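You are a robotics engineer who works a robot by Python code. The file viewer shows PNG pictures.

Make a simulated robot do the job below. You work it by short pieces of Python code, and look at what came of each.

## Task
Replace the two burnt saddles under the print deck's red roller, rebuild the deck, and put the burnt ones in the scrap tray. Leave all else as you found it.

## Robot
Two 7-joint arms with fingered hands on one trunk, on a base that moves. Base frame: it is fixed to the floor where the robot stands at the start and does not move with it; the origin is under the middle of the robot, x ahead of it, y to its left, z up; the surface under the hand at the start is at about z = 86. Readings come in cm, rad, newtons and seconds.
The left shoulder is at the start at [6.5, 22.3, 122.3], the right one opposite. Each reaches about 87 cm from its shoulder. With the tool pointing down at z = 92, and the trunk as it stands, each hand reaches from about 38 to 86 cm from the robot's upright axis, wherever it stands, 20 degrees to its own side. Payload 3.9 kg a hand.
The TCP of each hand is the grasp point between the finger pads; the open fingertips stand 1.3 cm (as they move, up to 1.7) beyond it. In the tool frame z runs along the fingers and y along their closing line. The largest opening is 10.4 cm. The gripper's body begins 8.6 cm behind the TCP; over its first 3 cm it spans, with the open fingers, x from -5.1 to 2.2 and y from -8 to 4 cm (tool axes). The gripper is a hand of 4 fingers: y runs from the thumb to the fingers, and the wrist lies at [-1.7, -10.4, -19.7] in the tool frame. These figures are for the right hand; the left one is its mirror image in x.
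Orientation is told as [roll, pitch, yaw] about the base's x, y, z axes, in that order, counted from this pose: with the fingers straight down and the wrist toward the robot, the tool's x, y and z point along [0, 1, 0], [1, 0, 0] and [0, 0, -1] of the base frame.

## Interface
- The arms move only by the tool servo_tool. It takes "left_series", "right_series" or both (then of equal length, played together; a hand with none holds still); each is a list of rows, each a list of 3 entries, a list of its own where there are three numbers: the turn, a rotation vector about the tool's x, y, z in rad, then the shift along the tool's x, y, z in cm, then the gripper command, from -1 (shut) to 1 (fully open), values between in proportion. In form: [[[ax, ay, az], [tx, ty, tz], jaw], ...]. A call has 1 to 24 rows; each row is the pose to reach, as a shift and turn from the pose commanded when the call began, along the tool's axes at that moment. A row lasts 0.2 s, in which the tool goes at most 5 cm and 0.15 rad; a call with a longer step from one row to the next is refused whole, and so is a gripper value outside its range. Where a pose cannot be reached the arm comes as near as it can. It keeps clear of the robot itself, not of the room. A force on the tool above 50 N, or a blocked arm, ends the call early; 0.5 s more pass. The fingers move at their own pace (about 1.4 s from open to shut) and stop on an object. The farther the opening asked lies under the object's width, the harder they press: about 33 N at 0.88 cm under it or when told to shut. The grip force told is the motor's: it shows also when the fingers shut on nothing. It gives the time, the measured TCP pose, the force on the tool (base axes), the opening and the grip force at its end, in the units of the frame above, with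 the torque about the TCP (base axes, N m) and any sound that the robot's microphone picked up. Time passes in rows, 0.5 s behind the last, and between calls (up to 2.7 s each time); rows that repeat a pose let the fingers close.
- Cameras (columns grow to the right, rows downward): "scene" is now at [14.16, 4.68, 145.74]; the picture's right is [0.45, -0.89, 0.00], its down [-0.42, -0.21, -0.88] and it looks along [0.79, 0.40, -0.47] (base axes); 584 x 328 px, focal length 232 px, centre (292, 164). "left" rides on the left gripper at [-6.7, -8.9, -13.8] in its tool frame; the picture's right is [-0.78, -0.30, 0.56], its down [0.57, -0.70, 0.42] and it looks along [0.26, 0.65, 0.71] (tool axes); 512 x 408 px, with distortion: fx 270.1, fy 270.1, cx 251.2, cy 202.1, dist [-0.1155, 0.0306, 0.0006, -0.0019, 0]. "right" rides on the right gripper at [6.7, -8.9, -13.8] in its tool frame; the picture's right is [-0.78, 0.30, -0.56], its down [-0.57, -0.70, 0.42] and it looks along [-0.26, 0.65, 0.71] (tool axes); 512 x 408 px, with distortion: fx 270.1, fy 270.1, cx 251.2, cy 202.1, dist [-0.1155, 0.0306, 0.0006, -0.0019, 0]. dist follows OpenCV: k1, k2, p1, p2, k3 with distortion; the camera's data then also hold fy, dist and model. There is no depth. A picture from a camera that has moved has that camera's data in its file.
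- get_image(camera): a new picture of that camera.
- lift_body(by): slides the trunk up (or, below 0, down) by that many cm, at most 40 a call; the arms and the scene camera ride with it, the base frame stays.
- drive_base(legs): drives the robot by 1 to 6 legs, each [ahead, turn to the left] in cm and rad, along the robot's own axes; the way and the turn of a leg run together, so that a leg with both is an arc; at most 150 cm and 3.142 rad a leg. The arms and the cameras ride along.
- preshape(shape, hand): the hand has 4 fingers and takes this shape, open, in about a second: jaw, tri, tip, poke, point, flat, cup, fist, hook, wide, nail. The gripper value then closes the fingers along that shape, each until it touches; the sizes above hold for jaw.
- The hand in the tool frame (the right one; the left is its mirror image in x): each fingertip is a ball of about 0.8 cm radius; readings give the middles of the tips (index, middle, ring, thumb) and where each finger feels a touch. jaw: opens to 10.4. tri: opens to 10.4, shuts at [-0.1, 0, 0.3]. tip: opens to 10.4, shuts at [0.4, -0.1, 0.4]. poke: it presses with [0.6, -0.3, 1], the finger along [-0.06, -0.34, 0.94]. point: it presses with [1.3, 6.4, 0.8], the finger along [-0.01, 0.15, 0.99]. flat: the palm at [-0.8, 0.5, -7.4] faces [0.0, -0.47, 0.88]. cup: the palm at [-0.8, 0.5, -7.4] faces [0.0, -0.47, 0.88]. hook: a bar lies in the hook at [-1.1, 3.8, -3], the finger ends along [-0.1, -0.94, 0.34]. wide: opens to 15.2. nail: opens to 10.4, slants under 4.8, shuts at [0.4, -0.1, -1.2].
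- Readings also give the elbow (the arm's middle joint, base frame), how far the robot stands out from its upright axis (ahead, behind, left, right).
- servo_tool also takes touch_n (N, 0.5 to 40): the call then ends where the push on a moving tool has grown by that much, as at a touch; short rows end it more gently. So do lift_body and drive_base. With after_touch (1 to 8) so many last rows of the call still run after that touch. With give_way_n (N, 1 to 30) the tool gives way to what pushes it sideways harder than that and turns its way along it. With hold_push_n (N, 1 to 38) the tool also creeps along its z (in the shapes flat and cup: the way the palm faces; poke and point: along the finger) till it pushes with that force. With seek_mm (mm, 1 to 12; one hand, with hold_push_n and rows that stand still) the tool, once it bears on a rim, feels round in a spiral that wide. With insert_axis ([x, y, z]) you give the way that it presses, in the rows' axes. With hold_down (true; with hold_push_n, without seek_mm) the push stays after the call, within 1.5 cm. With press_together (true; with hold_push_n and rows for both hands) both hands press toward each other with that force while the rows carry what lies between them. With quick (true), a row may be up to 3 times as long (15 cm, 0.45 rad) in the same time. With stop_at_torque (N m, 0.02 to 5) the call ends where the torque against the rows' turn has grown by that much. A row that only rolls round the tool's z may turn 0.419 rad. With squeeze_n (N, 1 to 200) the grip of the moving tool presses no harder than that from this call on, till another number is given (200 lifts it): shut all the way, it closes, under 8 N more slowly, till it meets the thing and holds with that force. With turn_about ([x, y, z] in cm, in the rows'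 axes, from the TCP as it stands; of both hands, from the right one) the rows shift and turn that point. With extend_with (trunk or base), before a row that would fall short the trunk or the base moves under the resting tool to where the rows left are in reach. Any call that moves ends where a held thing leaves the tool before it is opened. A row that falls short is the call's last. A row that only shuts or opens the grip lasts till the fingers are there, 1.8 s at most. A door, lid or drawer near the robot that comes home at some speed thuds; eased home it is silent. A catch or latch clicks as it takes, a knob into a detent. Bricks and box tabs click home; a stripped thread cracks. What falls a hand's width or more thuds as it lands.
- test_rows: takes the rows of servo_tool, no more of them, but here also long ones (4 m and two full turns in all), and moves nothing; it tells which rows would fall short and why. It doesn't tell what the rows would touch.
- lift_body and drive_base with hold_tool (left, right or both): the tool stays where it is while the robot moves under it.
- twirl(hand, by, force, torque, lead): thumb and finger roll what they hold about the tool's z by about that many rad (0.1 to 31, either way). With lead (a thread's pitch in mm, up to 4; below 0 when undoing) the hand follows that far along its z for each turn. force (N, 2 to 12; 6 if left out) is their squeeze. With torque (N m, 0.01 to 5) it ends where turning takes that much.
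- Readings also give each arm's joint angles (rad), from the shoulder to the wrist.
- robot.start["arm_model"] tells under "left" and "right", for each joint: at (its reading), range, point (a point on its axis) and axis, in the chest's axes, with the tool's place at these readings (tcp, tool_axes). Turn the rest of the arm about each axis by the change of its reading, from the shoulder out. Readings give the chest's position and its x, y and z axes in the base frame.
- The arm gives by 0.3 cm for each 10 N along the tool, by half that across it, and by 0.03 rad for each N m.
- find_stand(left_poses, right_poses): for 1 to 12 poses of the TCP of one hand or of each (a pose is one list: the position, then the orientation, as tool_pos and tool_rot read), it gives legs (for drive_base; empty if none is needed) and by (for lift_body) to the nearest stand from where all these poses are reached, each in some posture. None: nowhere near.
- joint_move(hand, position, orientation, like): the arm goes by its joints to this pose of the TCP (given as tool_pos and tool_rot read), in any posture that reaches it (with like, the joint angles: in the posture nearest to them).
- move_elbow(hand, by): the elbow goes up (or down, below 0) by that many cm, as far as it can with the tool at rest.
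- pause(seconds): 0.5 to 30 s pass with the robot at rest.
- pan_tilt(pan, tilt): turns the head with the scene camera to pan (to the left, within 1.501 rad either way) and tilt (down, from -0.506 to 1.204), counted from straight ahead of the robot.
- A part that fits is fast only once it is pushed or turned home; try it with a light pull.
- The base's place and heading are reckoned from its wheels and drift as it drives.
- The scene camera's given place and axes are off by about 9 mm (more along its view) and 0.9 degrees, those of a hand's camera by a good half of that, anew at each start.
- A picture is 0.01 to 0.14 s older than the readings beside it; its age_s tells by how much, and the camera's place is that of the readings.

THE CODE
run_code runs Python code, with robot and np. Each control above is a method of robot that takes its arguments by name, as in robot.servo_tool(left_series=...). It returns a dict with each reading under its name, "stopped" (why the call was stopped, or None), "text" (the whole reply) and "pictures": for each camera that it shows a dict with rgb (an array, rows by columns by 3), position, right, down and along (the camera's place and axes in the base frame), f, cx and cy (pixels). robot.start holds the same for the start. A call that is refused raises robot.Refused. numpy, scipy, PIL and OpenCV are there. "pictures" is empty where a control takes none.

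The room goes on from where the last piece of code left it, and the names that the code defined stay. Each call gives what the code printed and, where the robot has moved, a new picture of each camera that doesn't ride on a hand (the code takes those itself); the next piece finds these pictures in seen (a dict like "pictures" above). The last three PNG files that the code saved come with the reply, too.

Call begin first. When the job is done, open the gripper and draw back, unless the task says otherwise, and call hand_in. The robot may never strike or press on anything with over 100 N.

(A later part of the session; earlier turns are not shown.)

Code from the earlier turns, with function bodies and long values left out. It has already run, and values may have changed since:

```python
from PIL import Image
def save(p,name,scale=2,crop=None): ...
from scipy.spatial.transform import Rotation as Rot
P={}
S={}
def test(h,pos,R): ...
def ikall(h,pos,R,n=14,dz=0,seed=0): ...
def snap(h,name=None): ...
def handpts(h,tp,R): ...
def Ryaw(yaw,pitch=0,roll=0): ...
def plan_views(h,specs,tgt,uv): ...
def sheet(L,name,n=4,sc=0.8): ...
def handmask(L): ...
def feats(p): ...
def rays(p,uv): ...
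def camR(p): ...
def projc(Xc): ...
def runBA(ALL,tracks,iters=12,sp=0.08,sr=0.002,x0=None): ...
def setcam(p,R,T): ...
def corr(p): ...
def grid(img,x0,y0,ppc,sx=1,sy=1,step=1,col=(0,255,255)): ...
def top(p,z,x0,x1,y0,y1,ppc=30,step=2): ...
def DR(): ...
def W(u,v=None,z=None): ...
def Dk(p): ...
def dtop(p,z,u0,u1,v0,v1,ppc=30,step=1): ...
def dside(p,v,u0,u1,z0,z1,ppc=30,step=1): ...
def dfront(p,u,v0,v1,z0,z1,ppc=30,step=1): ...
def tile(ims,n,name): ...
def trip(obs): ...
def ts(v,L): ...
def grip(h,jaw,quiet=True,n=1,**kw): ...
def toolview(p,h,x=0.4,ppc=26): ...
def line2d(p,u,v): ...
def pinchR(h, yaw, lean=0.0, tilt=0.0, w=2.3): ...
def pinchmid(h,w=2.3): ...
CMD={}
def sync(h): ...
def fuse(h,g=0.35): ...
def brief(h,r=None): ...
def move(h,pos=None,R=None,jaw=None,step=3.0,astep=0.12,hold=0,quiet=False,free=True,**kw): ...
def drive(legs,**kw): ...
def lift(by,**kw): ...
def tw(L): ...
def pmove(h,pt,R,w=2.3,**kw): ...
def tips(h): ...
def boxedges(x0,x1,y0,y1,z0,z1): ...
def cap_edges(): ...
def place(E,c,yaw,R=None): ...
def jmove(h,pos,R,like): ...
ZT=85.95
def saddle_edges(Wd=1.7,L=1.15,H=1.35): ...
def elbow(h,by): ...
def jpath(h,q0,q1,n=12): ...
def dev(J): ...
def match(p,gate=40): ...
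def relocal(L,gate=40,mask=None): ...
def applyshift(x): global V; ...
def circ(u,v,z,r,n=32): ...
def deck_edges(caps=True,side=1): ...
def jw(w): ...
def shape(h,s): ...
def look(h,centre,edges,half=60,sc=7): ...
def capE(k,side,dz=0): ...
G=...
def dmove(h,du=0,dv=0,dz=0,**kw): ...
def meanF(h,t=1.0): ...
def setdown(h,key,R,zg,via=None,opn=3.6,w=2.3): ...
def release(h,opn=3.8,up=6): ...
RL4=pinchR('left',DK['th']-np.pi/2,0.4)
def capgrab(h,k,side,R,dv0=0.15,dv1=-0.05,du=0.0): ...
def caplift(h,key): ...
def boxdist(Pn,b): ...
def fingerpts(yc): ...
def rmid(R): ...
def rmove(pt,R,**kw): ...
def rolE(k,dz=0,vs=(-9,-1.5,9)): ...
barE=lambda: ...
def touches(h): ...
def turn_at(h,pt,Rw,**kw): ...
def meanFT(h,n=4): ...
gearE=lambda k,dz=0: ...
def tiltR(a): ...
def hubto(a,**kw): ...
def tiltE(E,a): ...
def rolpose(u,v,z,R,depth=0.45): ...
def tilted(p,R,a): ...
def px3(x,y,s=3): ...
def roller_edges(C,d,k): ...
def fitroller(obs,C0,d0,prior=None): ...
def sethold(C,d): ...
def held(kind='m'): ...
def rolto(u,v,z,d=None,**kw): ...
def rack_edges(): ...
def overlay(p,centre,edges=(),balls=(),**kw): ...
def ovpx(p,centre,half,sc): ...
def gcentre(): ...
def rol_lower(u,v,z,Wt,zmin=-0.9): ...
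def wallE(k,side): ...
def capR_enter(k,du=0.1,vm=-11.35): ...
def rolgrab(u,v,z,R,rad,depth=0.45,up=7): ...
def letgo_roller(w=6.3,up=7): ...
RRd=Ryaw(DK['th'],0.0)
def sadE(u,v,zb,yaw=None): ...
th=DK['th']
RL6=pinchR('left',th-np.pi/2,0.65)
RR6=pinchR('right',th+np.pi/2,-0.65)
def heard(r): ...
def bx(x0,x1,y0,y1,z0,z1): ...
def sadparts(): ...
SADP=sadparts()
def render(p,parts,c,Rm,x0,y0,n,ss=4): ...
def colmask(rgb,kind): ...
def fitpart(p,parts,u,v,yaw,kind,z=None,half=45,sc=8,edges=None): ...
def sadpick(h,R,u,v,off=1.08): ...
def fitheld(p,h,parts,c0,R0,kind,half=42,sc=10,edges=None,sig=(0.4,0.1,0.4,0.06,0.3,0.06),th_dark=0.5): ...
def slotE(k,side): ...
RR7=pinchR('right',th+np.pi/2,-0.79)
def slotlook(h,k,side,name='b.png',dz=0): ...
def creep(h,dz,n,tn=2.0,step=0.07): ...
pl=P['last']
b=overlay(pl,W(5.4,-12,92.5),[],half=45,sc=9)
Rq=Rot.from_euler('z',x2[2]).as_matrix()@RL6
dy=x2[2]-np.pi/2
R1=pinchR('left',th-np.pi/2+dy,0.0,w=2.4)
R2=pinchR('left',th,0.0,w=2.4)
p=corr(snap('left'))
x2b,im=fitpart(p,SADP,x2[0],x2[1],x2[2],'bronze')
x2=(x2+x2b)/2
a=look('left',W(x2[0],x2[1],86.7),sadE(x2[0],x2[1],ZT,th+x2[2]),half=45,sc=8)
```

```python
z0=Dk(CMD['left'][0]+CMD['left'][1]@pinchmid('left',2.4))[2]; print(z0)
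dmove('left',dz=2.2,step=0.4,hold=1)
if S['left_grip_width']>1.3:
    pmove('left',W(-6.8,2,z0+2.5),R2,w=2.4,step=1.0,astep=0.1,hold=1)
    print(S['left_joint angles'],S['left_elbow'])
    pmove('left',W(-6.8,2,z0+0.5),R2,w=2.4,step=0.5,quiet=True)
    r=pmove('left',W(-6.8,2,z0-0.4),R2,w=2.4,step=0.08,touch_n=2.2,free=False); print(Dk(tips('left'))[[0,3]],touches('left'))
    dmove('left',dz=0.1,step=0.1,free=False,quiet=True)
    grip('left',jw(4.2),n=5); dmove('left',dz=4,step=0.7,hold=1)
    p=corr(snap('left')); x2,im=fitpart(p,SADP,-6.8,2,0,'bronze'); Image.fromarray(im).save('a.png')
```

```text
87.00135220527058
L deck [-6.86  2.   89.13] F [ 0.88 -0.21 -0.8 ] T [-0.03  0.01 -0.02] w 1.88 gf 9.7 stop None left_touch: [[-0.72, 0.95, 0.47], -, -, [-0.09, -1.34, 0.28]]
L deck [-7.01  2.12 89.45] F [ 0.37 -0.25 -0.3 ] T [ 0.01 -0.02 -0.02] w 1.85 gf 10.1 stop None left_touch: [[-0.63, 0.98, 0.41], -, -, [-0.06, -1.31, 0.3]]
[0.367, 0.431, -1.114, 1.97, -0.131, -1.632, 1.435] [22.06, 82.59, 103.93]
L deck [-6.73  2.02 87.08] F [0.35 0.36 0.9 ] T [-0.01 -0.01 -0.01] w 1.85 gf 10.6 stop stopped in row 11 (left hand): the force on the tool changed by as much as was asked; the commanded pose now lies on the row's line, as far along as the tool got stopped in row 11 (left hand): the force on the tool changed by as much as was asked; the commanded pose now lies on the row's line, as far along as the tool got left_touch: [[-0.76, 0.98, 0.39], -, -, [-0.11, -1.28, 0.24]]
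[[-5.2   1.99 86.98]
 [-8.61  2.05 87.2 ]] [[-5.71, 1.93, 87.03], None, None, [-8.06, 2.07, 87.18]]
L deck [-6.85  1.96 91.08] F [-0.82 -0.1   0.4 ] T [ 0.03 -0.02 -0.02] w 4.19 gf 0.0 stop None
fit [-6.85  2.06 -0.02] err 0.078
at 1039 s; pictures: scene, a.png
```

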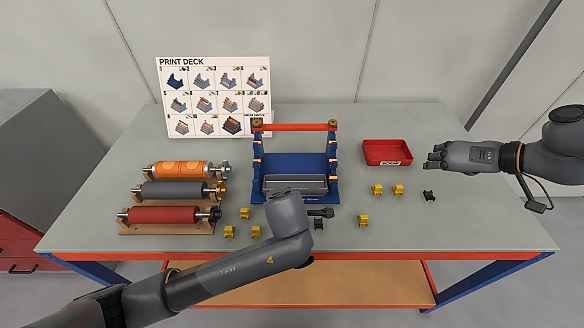

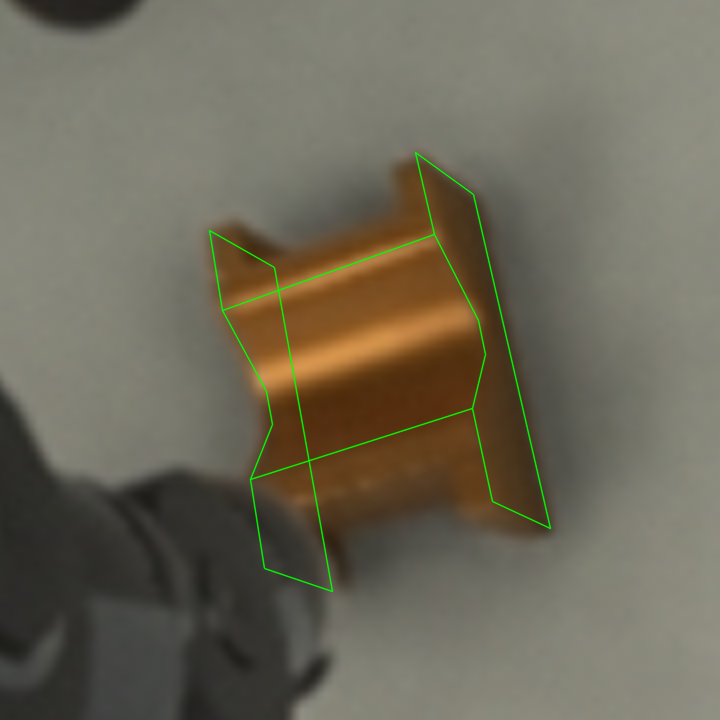

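```python
pmove('left',W(-7.5,2,96),R2,step=1.5,quiet=True)
pmove('left',W(-7.9,2,96),RL6,step=1.5,jaw=jw(3.0),quiet=True)
pmove('left',W(-7.9,2.1,91.5),RL6,step=1.0,touch_n=3,hold=1)
p=corr(snap('left')); x2b,im=fitpart(p,SADP,x2[0],x2[1],x2[2],'bronze')
x2=(x2+x2b)/2; print(x2)
Rq=Rot.from_euler('z',x2[2]).as_matrix()@RL6
sadpick('left',Rq,x2[0],x2[1])
a=look('left',W(x2[0],x2[1],86.7),sadE(x2[0],x2[1],ZT,th+x2[2]),half=45,sc=8)
tile([im,a],2,'a.png')
```

```text
L deck [-8.06  2.07 91.39] F [ 0.02 -0.61  0.1 ] T [-0.05  0.02  0.01] w 3.11 gf 0.1 stop None
fit [-6.86  2.1  -0.03] err 0.027
[-6.86  2.08 -0.02]
L deck [-7.75  2.25 87.59] F [ 0.79 -0.1   0.  ] T [-0.04  0.02  0.  ] w 3.11 gf 0.0 stop None
[[-8.19 -0.17 87.14]
 [-8.17  4.15 87.13]] [None, None, None, [-7.86, 4.48, 86.09]]
L deck [-8.14  1.91 87.12] F [-0.66  0.39  1.  ] T [-0.   -0.01 -0.01] w 2.32 gf 4.3 stop None left_mean force: [0.02, 0.11, 0.5] left_touch: [[-0.65, 1.13, 0.49], -, -, [-0.17, -1.22, 0.18]]
[[-8.12  0.17 87.05]
 [-8.26  3.78 87.21]] [[-8.03, 0.76, 87.03], None, None, [-8.21, 3.16, 87.24]]
(array([0.19, 0.24, 0.09]), array([ 0.7, -2.1,  4. ]))
at 1055 s; pictures: scene, a.png
```

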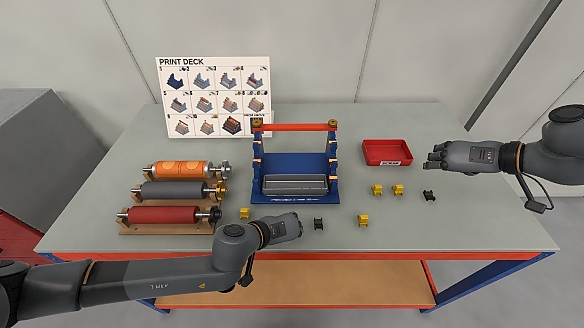

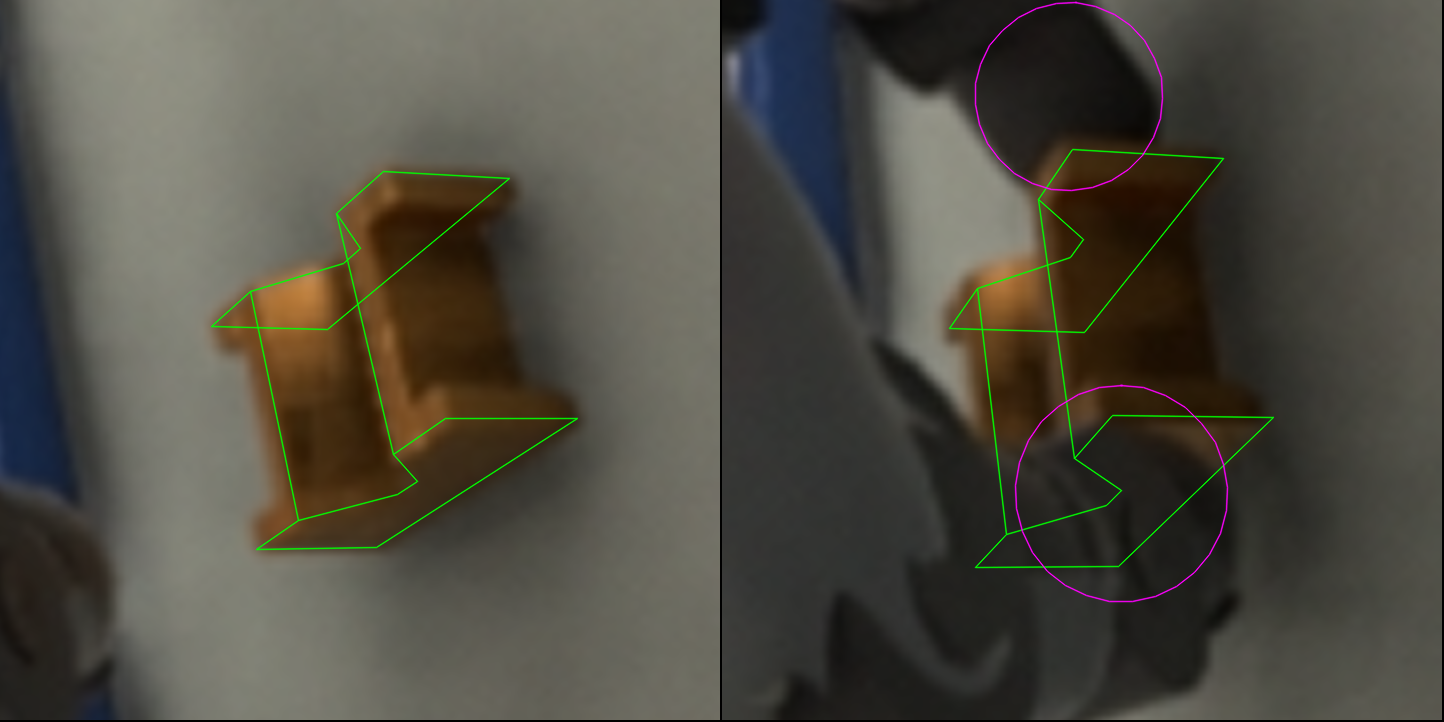

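```python
grip('left',-1,squeeze_n=8,n=5); brief('left')
r=dmove('left',dz=0.6,step=0.15,hold=4,free=False); print(Dk(tips('left'))[[0,3]],touches('left'))
r=dmove('left',dz=0.8,step=0.2,hold=6); print(Dk(tips('left'))[[0,3]],touches('left'))
p=corr(snap('left')); pm=Dk(tips('left')[[0,3]].mean(0)); print(pm)
C,Rm,ov,dbg=fitheld(p,'left',SADP,W(pm[0]+1.2,pm[1]-0.08,pm[2]-1.15),DR(),'bronze'); tile([ov,dbg],2,'a.png')
```

```text
L deck [-8.14  1.91 87.12] F [-0.18 -1.39 -0.1 ] T [ 0.01  0.03 -0.01] w 2.36 gf 4.3 stop None left_mean force: [0.0, -0.13, 0.19] left_touch: [[-0.68, 1.15, 0.41], -, -, [-0.26, -1.23, 0.16]]
L deck [-7.87  2.15 87.71] F [-0.42 -0.15 -1.4 ] T [0.03 0.01 0.06] w 2.34 gf 3.8 stop None left_mean force: [0.14, -0.09, -0.66] left_touch: [[-0.72, 1.12, 0.39], -, -, [-0.18, -1.23, 0.24]]
[[-7.86  0.4  87.64]
 [-7.98  4.02 87.8 ]] [[-7.88, 0.99, 87.66], None, None, [-7.9, 3.41, 87.77]]
L deck [-7.93  2.03 88.38] F [ 0.97  0.48 -0.6 ] T [ 0.03  0.05 -0.02] w 1.94 gf 7.8 stop None left_mean force: [0.2, 0.09, -0.8] left_touch: [[-0.75, 1.11, 0.4], -, -, [-0.1, -1.25, 0.27]]
[[-7.89  0.39 88.32]
 [-7.79  3.92 88.5 ]] [[-7.96, 0.89, 88.3], None, None, [-7.89, 3.33, 88.47]]
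[-7.84  2.16 88.41]
held centre [-6.83  2.06 87.21] rot(u,v,z) [ 0.01  0.11 -0.03] err 0.023
at 1060 s; pictures: scene, a.png
```

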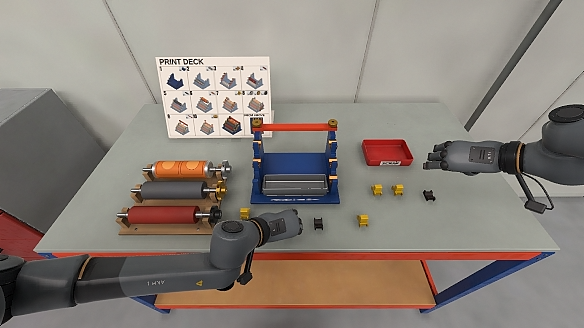

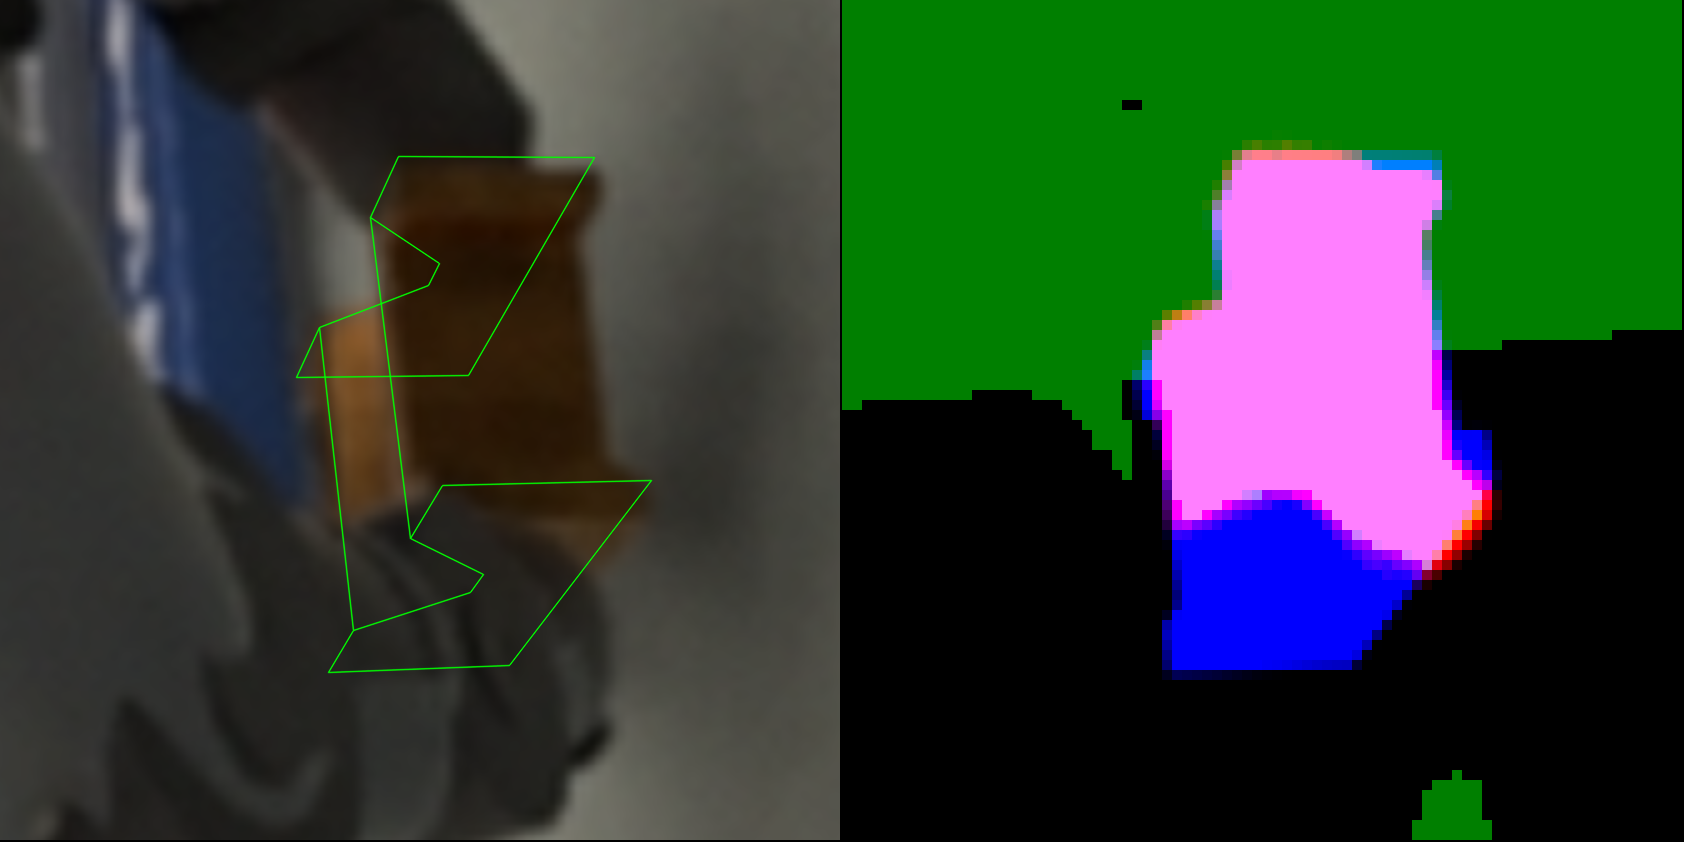

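```python
RL7=pinchR('left',th-np.pi/2,0.78)
dmove('left',dz=8,step=1.0,quiet=True)
pmove('left',W(-1,11.9,98),RL7,step=1.5,quiet=True)
pmove('left',W(4.3,11.9,96.4),RL7,step=0.8,touch_n=3,hold=1)
pmove('left',W(4.3,11.9,95.55),RL7,step=0.2,touch_n=2.8,hold=2)
C,Rm=slotlook('left',0,1)
```

```text
L deck [ 4.44 11.8  96.27] F [ 0.63  0.22 -0.3 ] T [-0.   -0.01  0.01] w 1.88 gf 7.8 stop None left_touch: [[-0.7, 1.1, 0.33], -, -, [-0.13, -1.15, 0.25]]
L deck [ 4.26 11.74 95.54] F [-0.73 -0.21  0.1 ] T [ 0.04 -0.01  0.  ] w 1.88 gf 8.3 stop None left_mean force: [0.09, 0.06, -0.49] left_touch: [[-0.67, 1.1, 0.43], -, -, [-0.08, -1.22, 0.35]]
pm [ 4.3  11.83 95.56] cmd [ 4.29 11.84 95.55] [[4.27, 10.52, 95.53], None, None, [4.29, 12.96, 95.63]]
held centre [ 5.61 11.8  94.52] rot(u,v,z) [-0.03  0.04  0.01] err 0.04
at 1069 s; pictures: scene, b.png
```

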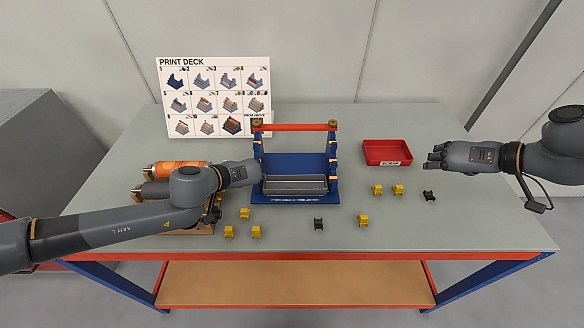

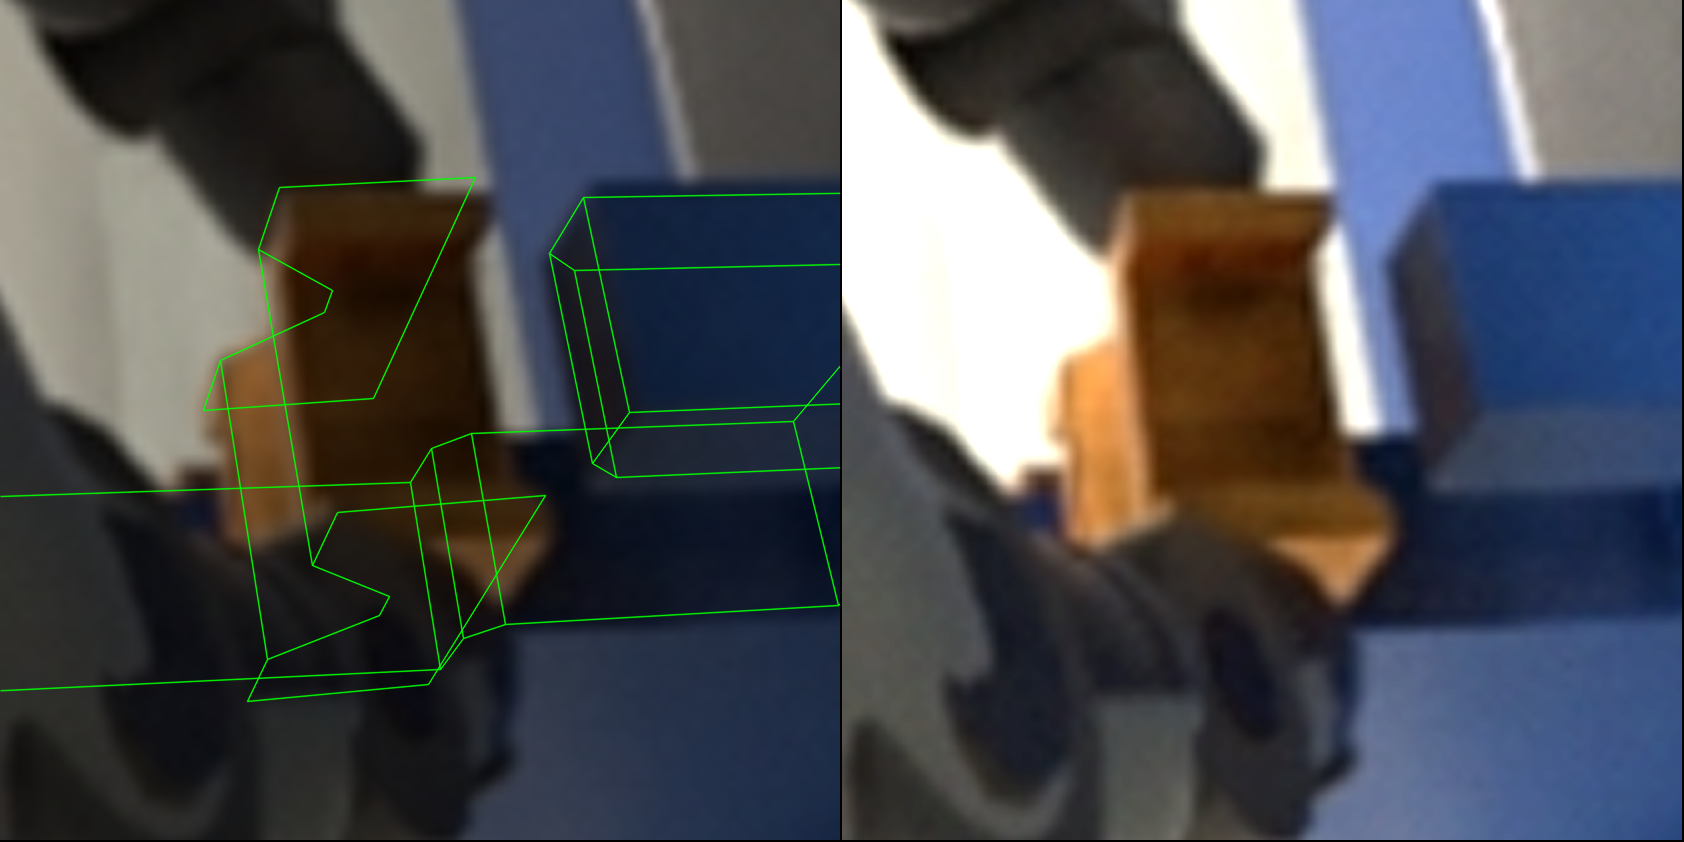

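```python
ok=creep('left',-0.3,5,tn=2.8)
C,Rm=slotlook('left',0,1)
```

```text
[ 4.29 11.84 95.25] F [-0.19 -0.08 -1.04] w 2.03 7.9  []
[ 4.29 11.84 94.95] F [-0.24  0.22 -0.83] w 1.95 7.5  []
[ 4.29 11.84 94.65] F [ 0.78  0.12 -0.32] w 1.96 8.3  []
[ 4.29 11.84 94.35] F [ 1.12 -0.31 -0.35] w 1.92 8.1  []
[ 4.29 11.84 94.05] F [ 2.44 -0.34  0.14] w 1.93 7.6  []
pm [ 4.34 11.93 94.15] cmd [ 4.29 11.84 94.05] [[4.34, 10.66, 94.06], None, None, [4.39, 13.09, 94.25]]
held centre [ 5.86 11.89 92.91] rot(u,v,z) [-0.04  0.07 -0.03] err 0.481
at 1079 s; pictures: scene, b.png
```

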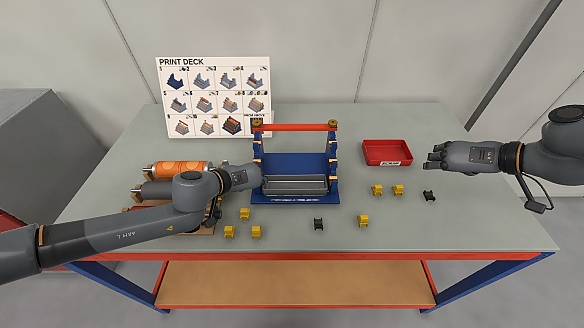

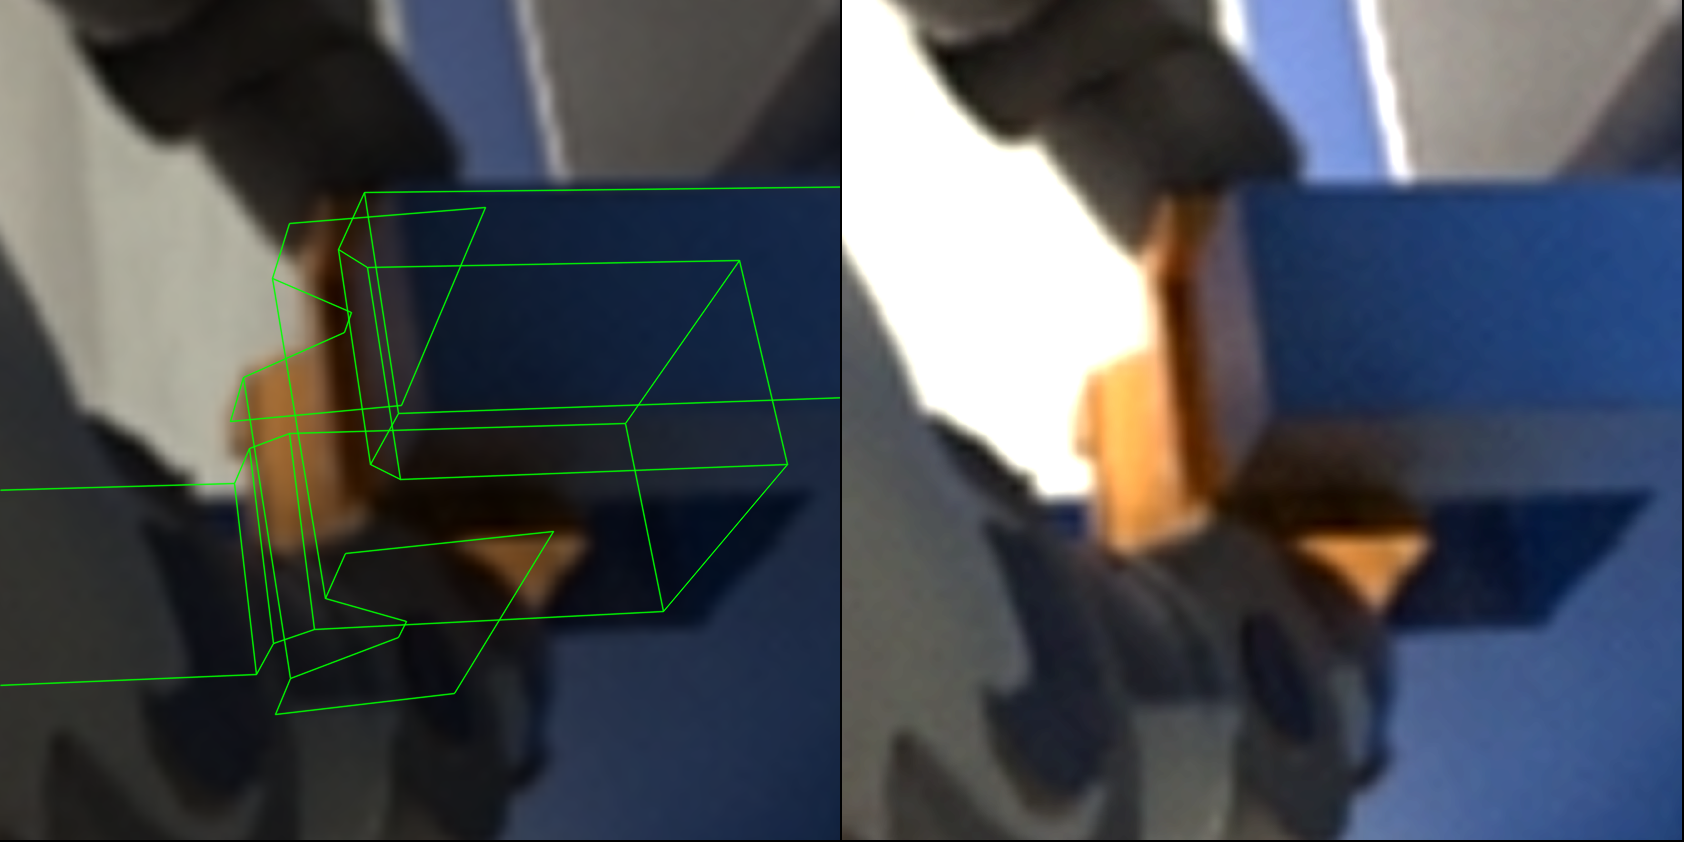

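```python
dmove('left',du=0.13,step=0.1,free=False,quiet=True)
ok=creep('left',-0.4,4,tn=3,step=0.1)
if ok:
    for i in range(5):
        ok=creep('left',-0.12,1,tn=3,step=0.05)
        if not ok or np.array(S['left_mean force'])[2]>1.5: break
p=corr(snap('left')); c=W(5,12,92.3)
a=overlay(p,c,slotE(0,1)+sadE(5.4,12,91.25),half=42,sc=10); b=overlay(p,c,[],half=42,sc=10)
tile([a,np.clip(b*1.9,0,255).astype(np.uint8)],2,'b.png'); print(touches('left'))
```

```text
[ 4.42 11.84 93.65] F [-0.77 -0.09 -0.77] w 1.94 7.5  []
[ 4.42 11.84 93.25] F [-0.29  0.11 -0.38] w 1.94 7.8  []
[ 4.42 11.84 92.85] F [ 0.04  0.29 -0.85] w 1.94 7.8  []
[ 4.42 11.84 92.45] F [ 0.15  0.11 -0.51] w 1.93 7.9  []
[ 4.42 11.84 92.33] F [-0.68  0.2  -0.53] w 1.93 8.2  []
[ 4.42 11.84 92.21] F [-0.5  -0.4   0.25] w 1.94 8.1  []
[ 4.42 11.84 92.09] F [0.49 0.18 2.37] w 1.94 8.0  []
[[4.59, 10.82, 92.14], None, None, [4.46, 13.19, 92.36]]
at 1091 s; pictures: scene, b.png
```

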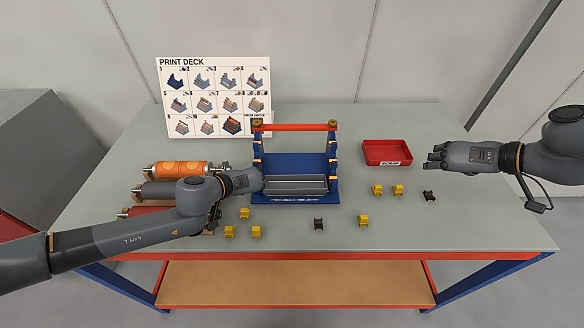

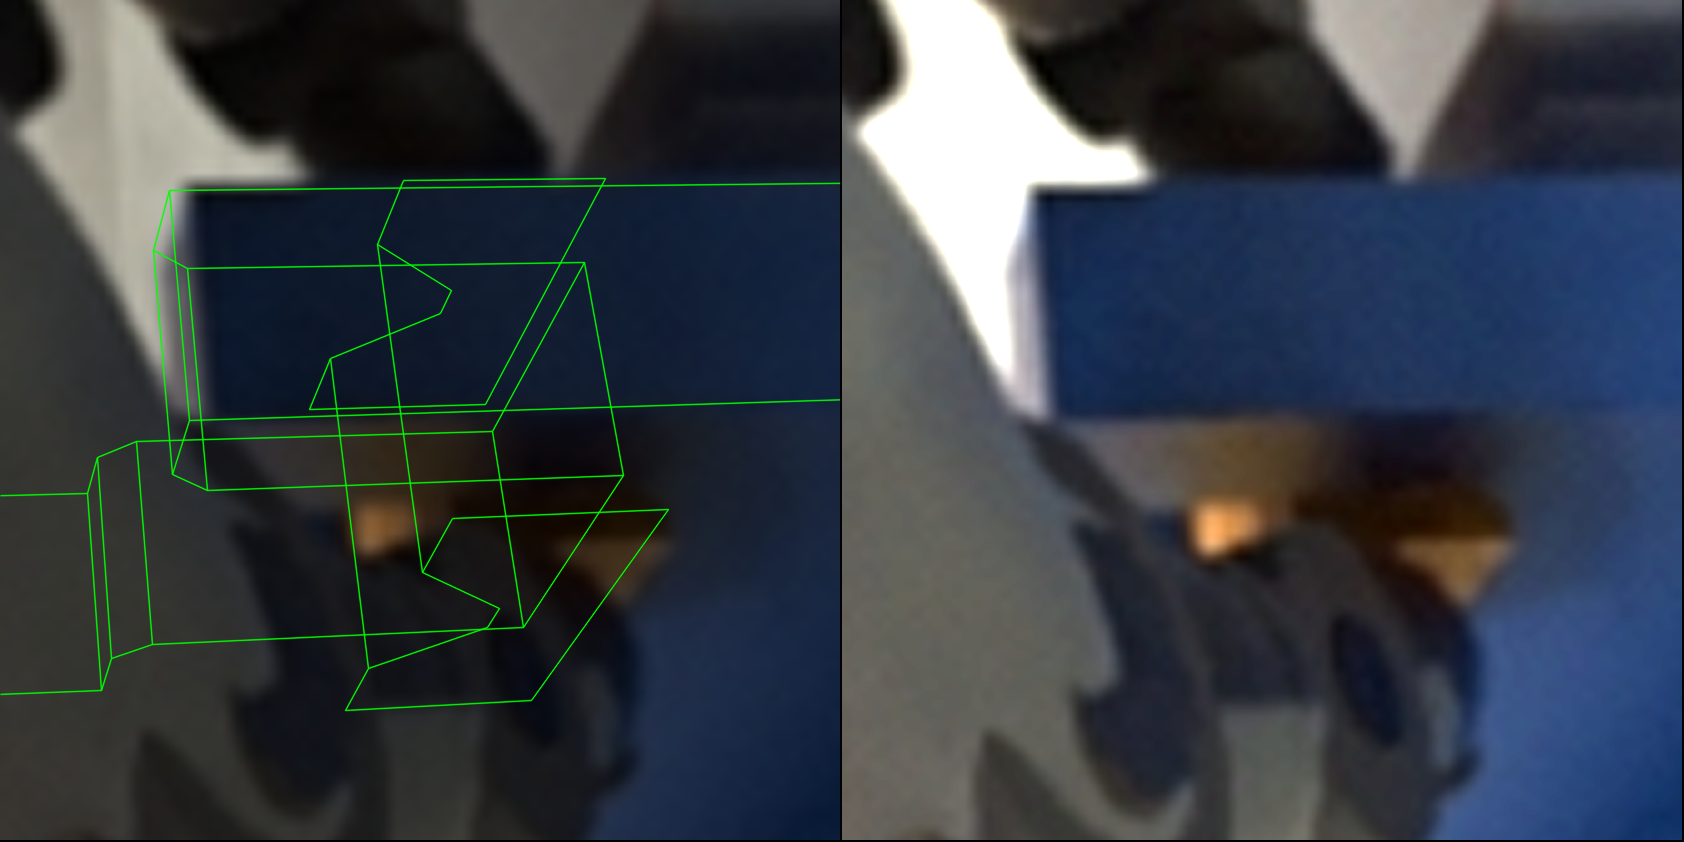

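```python
dmove('left',dz=0.12,step=0.1,free=False,quiet=True)
grip('left',jw(2.9),n=4); dmove('left',dz=0.5,step=0.2,free=False,quiet=True); sync('left')
pmove('left',W(4.3,12.05,95),RL7,step=0.6,touch_n=3,quiet=True)
pmove('left',W(4.4,12,98),RL4,step=1,touch_n=3,hold=1)
a=look('left',W(5.4,12,92.5),sadE(5.4,12,91.25),half=45,sc=9); pl=P['last']
b=overlay(pl,W(5.4,12,92.5),[],half=45,sc=9)
tile([a,np.clip(b*1.6,0,255).astype(np.uint8)],2,'a.png'); save(pl,'l.png',2)
```

```text
L deck [ 4.47 12.   98.09] F [-0.73 -1.02  0.4 ] T [-0.   -0.02 -0.01] w 2.71 gf 0.0 stop None
at 1098 s; pictures: scene, a.png, l.png
```

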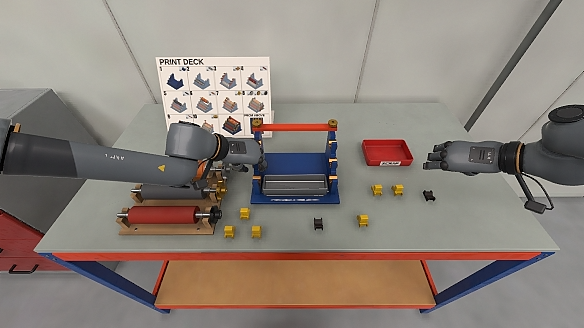

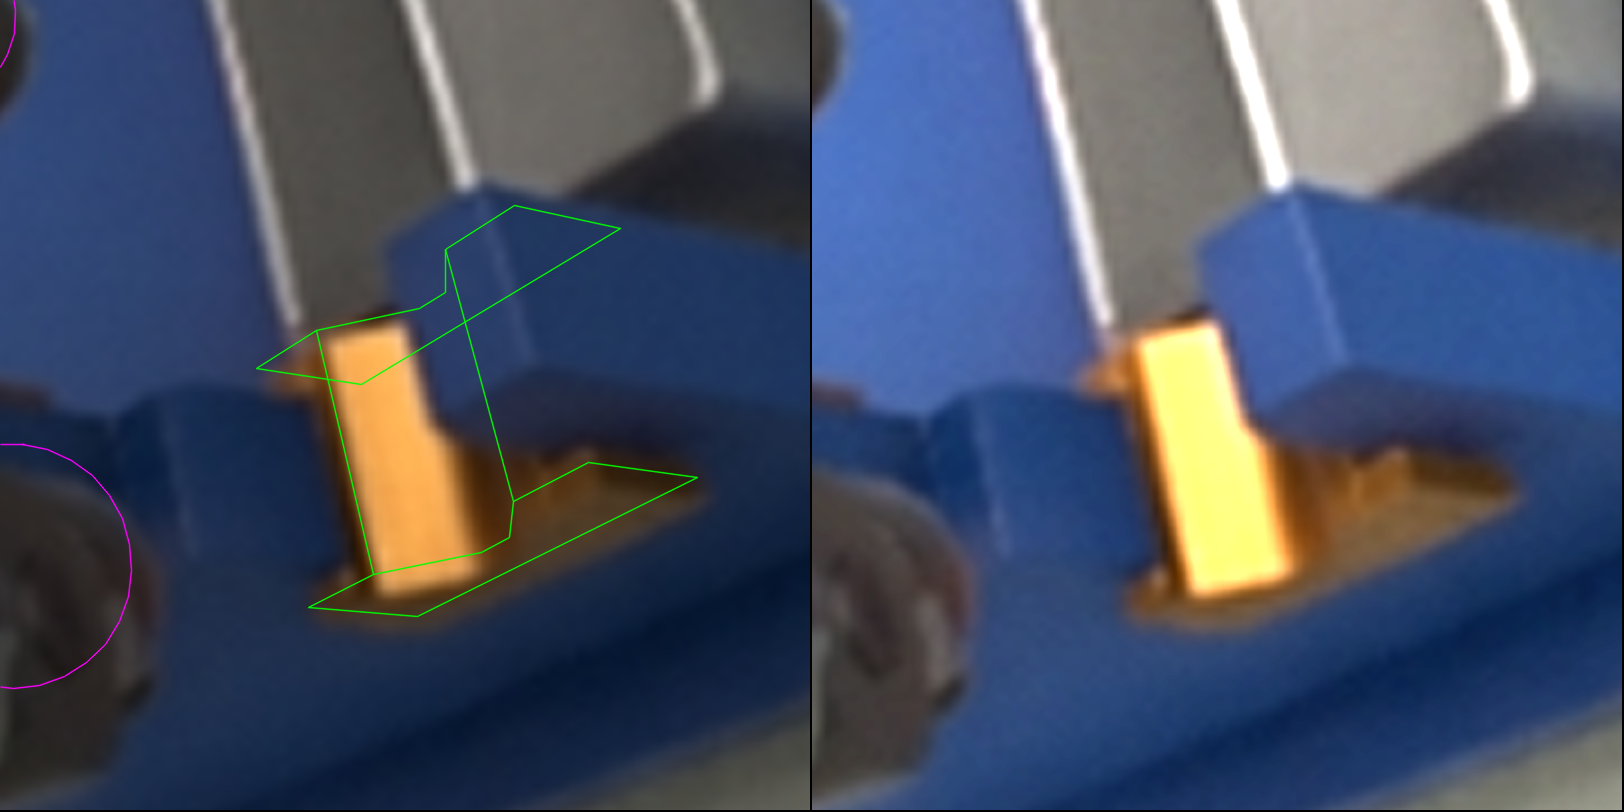

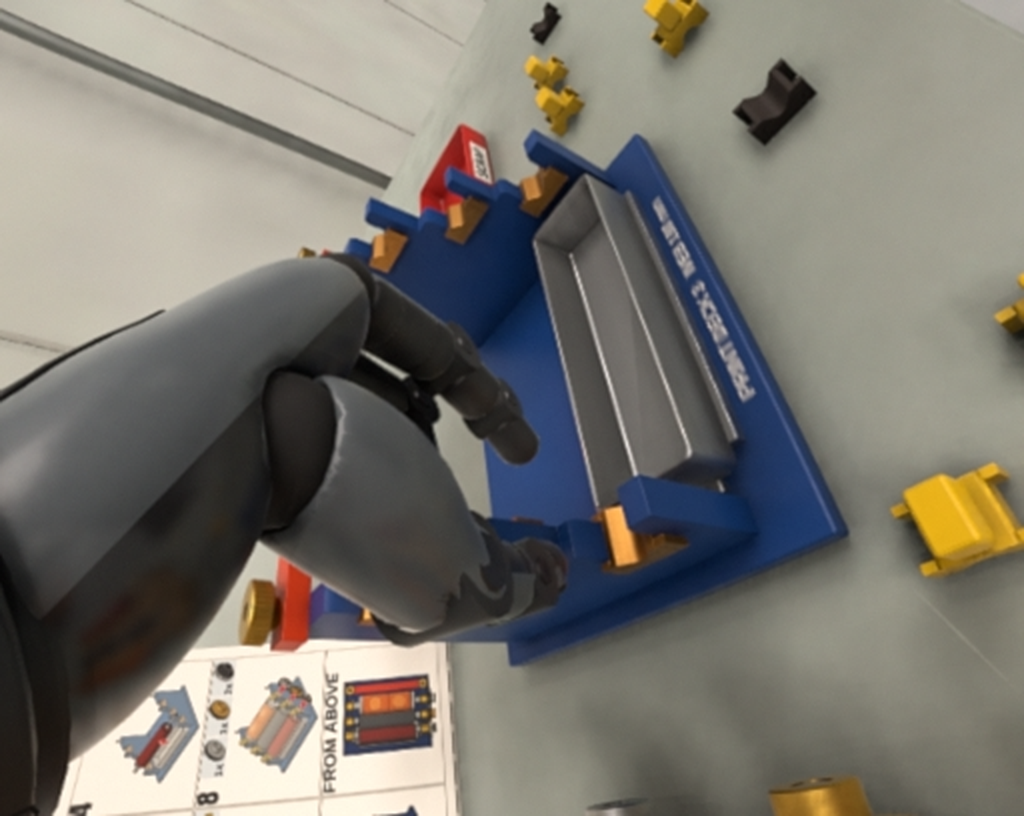

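```python
pmove('left',W(-1,16,104),RL4,step=2.5,quiet=True)
pg=rolpose(-5.97,36.2,90.65,RRd,0.6)
print(test('left',pg+[0,0,12],RRd))
move('left',pg+[0,0,12],RRd,step=3)
shape('left','jaw'); sync('left'); grip('left',jw(5.7),n=5,squeeze_n=200)
move('left',pg+[0,0,5],RRd,step=2,touch_n=3,hold=1)
pl=corr(snap('left'))
c=W(-5.97,26,90.65)
Image.fromarray(overlay(pl,c,roller_edges(W(-5.97,36.9,90.65),DR()[:,1],0)+rack_edges(),half=80,sc=6)).save('l.png'); pxf=ovpx(pl,c,80,6)
print(S['left_joint angles'],S['left_elbow'])
```

```text
every row is in reach
left fingertips at the last pose, as now bent (base frame): [[51.1, 89.3, 102.1], [48.5, 91.0, 107.1], [47.8, 92.8, 107.9], [46.6, 89.7, 102.2]]
L deck [ -5.99  35.79 102.06] F [-0.55  0.47  0.3 ] T [ 0.02  0.02 -0.03] w 2.71 gf 0.1 stop None
L deck [-5.82 35.81 95.11] F [0.34 0.26 0.4 ] T [ 0.02 -0.01  0.03] w 5.62 gf 0.1 stop None
[1.353, 1.819, -2.145, 2.243, 0.236, -0.48, 1.595] [12.93, 100.47, 136.81]
at 1109 s; pictures: scene, l.png
```

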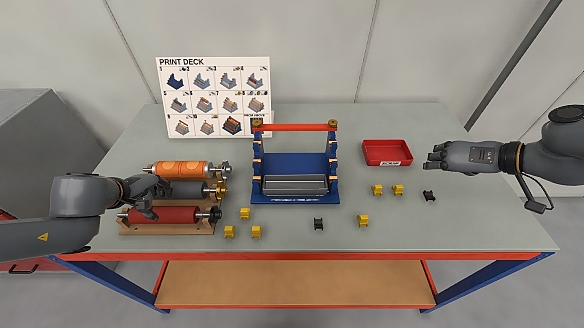

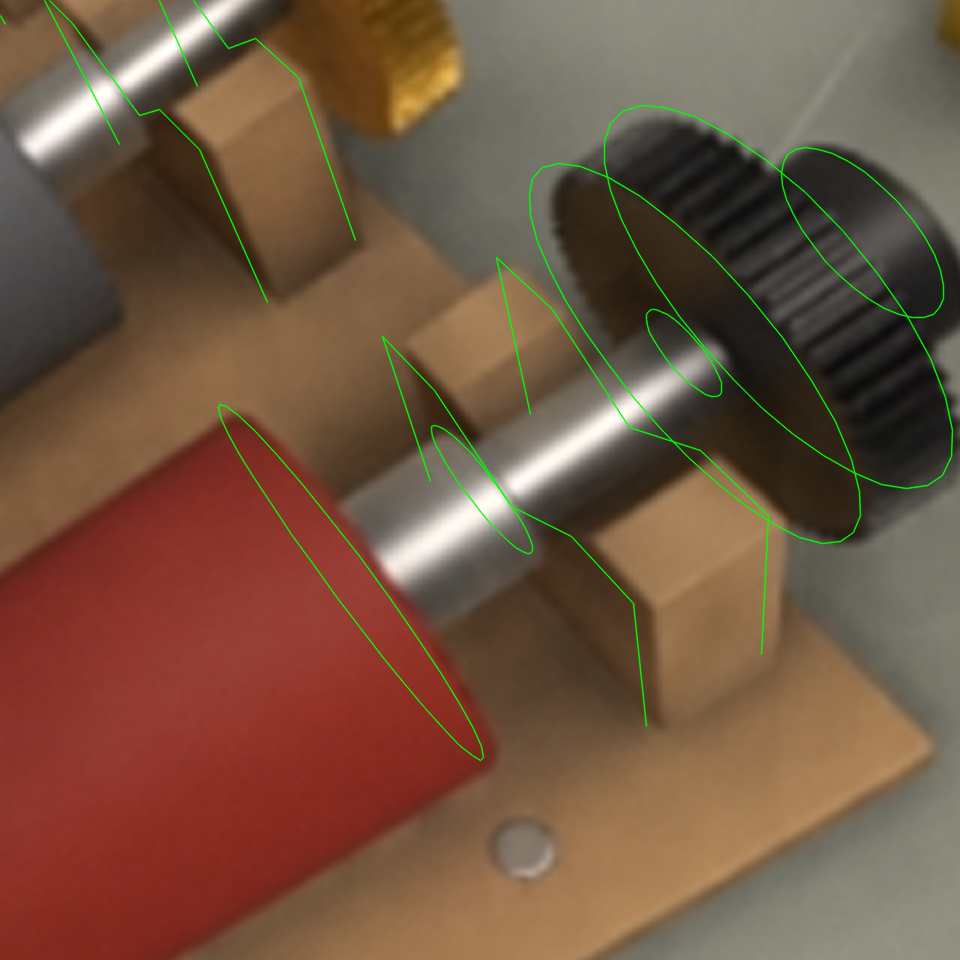

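```python
print(Dk(G[('rack',0)][0]))
r=rolgrab(-6.05,36.2,90.65,RRd,2.5,depth=0.65,up=5)
if not r['stopped']:
    grip('left',-1,n=6,squeeze_n=200); print(meanFT('left',1),touches('left'))
    sethold(W(-6.03,36.88,90.65),DR()[:,1].copy())
    r=dmove('left',dz=1.8,step=0.25,touch_n=16,free=False,hold=2)
    print(meanFT('left',2))
    pl=corr(snap('left')); C,d=held(); c=C-11*d
    Image.fromarray(overlay(pl,c,roller_edges(C,d,0),half=80,sc=6)).save('l.png'); pxf=ovpx(pl,c,80,6)
```

```text
[-5.97 36.26 90.11]
L deck [-6.07 35.64 90.09] F [0.62 0.12 0.3 ] T [-0.01 -0.01 -0.02] w 5.62 gf 0.0 stop None
[[-2.39 35.15 90.06]
 [-2.47 37.27 90.01]
 [-2.34 39.35 90.46]
 [-9.77 36.08 90.14]] None
(array([ 0.73, -0.55, -0.16]), array([ 6. , -0.8, -6. ])) [[-3.59, 35.22, 90.04], [-3.59, 37.2, 89.98], [-3.61, 39.36, 90.25], [-8.4, 36.12, 89.99]]
L deck [-6.12 35.7  91.95] F [-0.48  0.16 -9.9 ] T [-0.01 -0.02 -0.01] w 3.82 gf 33.3 stop None left_mean force: [-0.11, -0.02, -9.48] left_touch: [[-0.93, 2.57, 0.3], [1.08, 2.47, 0.28], [3.24, 2.42, 0.0], [0.0, -2.43, 0.13]]
(array([ 0.15,  0.16, -9.59]), array([-0.7,  2.1, -0.5]))
at 1121 s; pictures: scene, l.png
```

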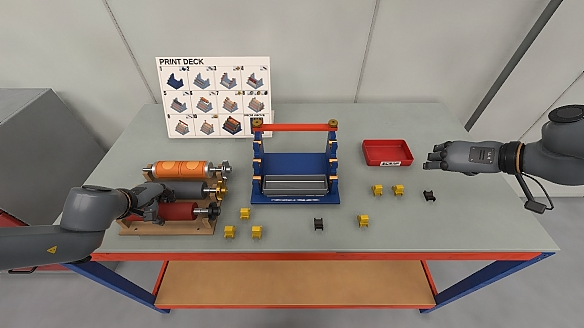

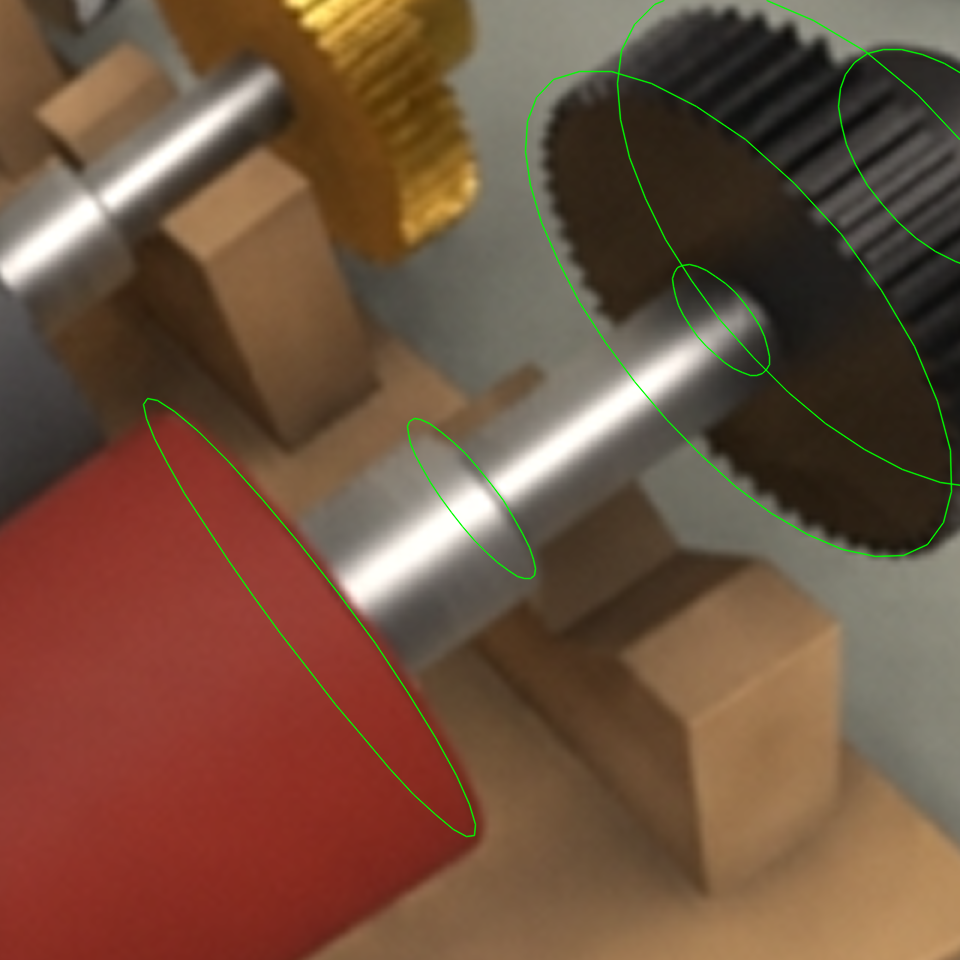

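```python
r=rolto(-6.0,36.9,98.5,step=1.0,touch_n=5)
r=rolto(-3,0,99,step=2.0)
r=rolto(5.3,0,96.3,step=1.2,touch_n=5)
if not r['stopped']: r=rolto(5.4,0,94.2,step=0.4,touch_n=4,hold=1)
pl=corr(snap('left')); C,d=held(); c=C-11.7*d
a=overlay(pl,c,roller_edges(C,d,0)+sadE(5.4,-12,91.3)+slotE(0,-1),half=70,sc=6); pxf=ovpx(pl,c,70,6)
tile([a,np.clip(overlay(pl,c,[],half=70,sc=6)*1.5,0,255).astype(np.uint8)],2,'l.png')
```

```text
roller [-6.14 37.   98.55] [-0.  1. -0.] F [ 0.51  0.04 -9.2 ] T [-0.04  0.01  0.02] w 3.82 gf 32.6  []
roller [-3.2   0.13 98.99] [0.01 1.   0.  ] F [-0.48  0.16 -9.6 ] T [-0.03  0.   -0.01] w 3.77 gf 32.9  []
roller [ 5.2   0.03 96.38] [ 0.01  1.   -0.  ] F [ 0.37 -0.25 -8.  ] T [ 0.01 -0.    0.01] w 3.77 gf 33.2  []
roller [ 5.18  0.03 94.17] [ 0.01  1.   -0.  ] F [-0.32 -0.16 -8.4 ] T [-0.01 -0.01 -0.03] w 3.77 gf 32.9  []
at 1135 s; pictures: scene, l.png
```

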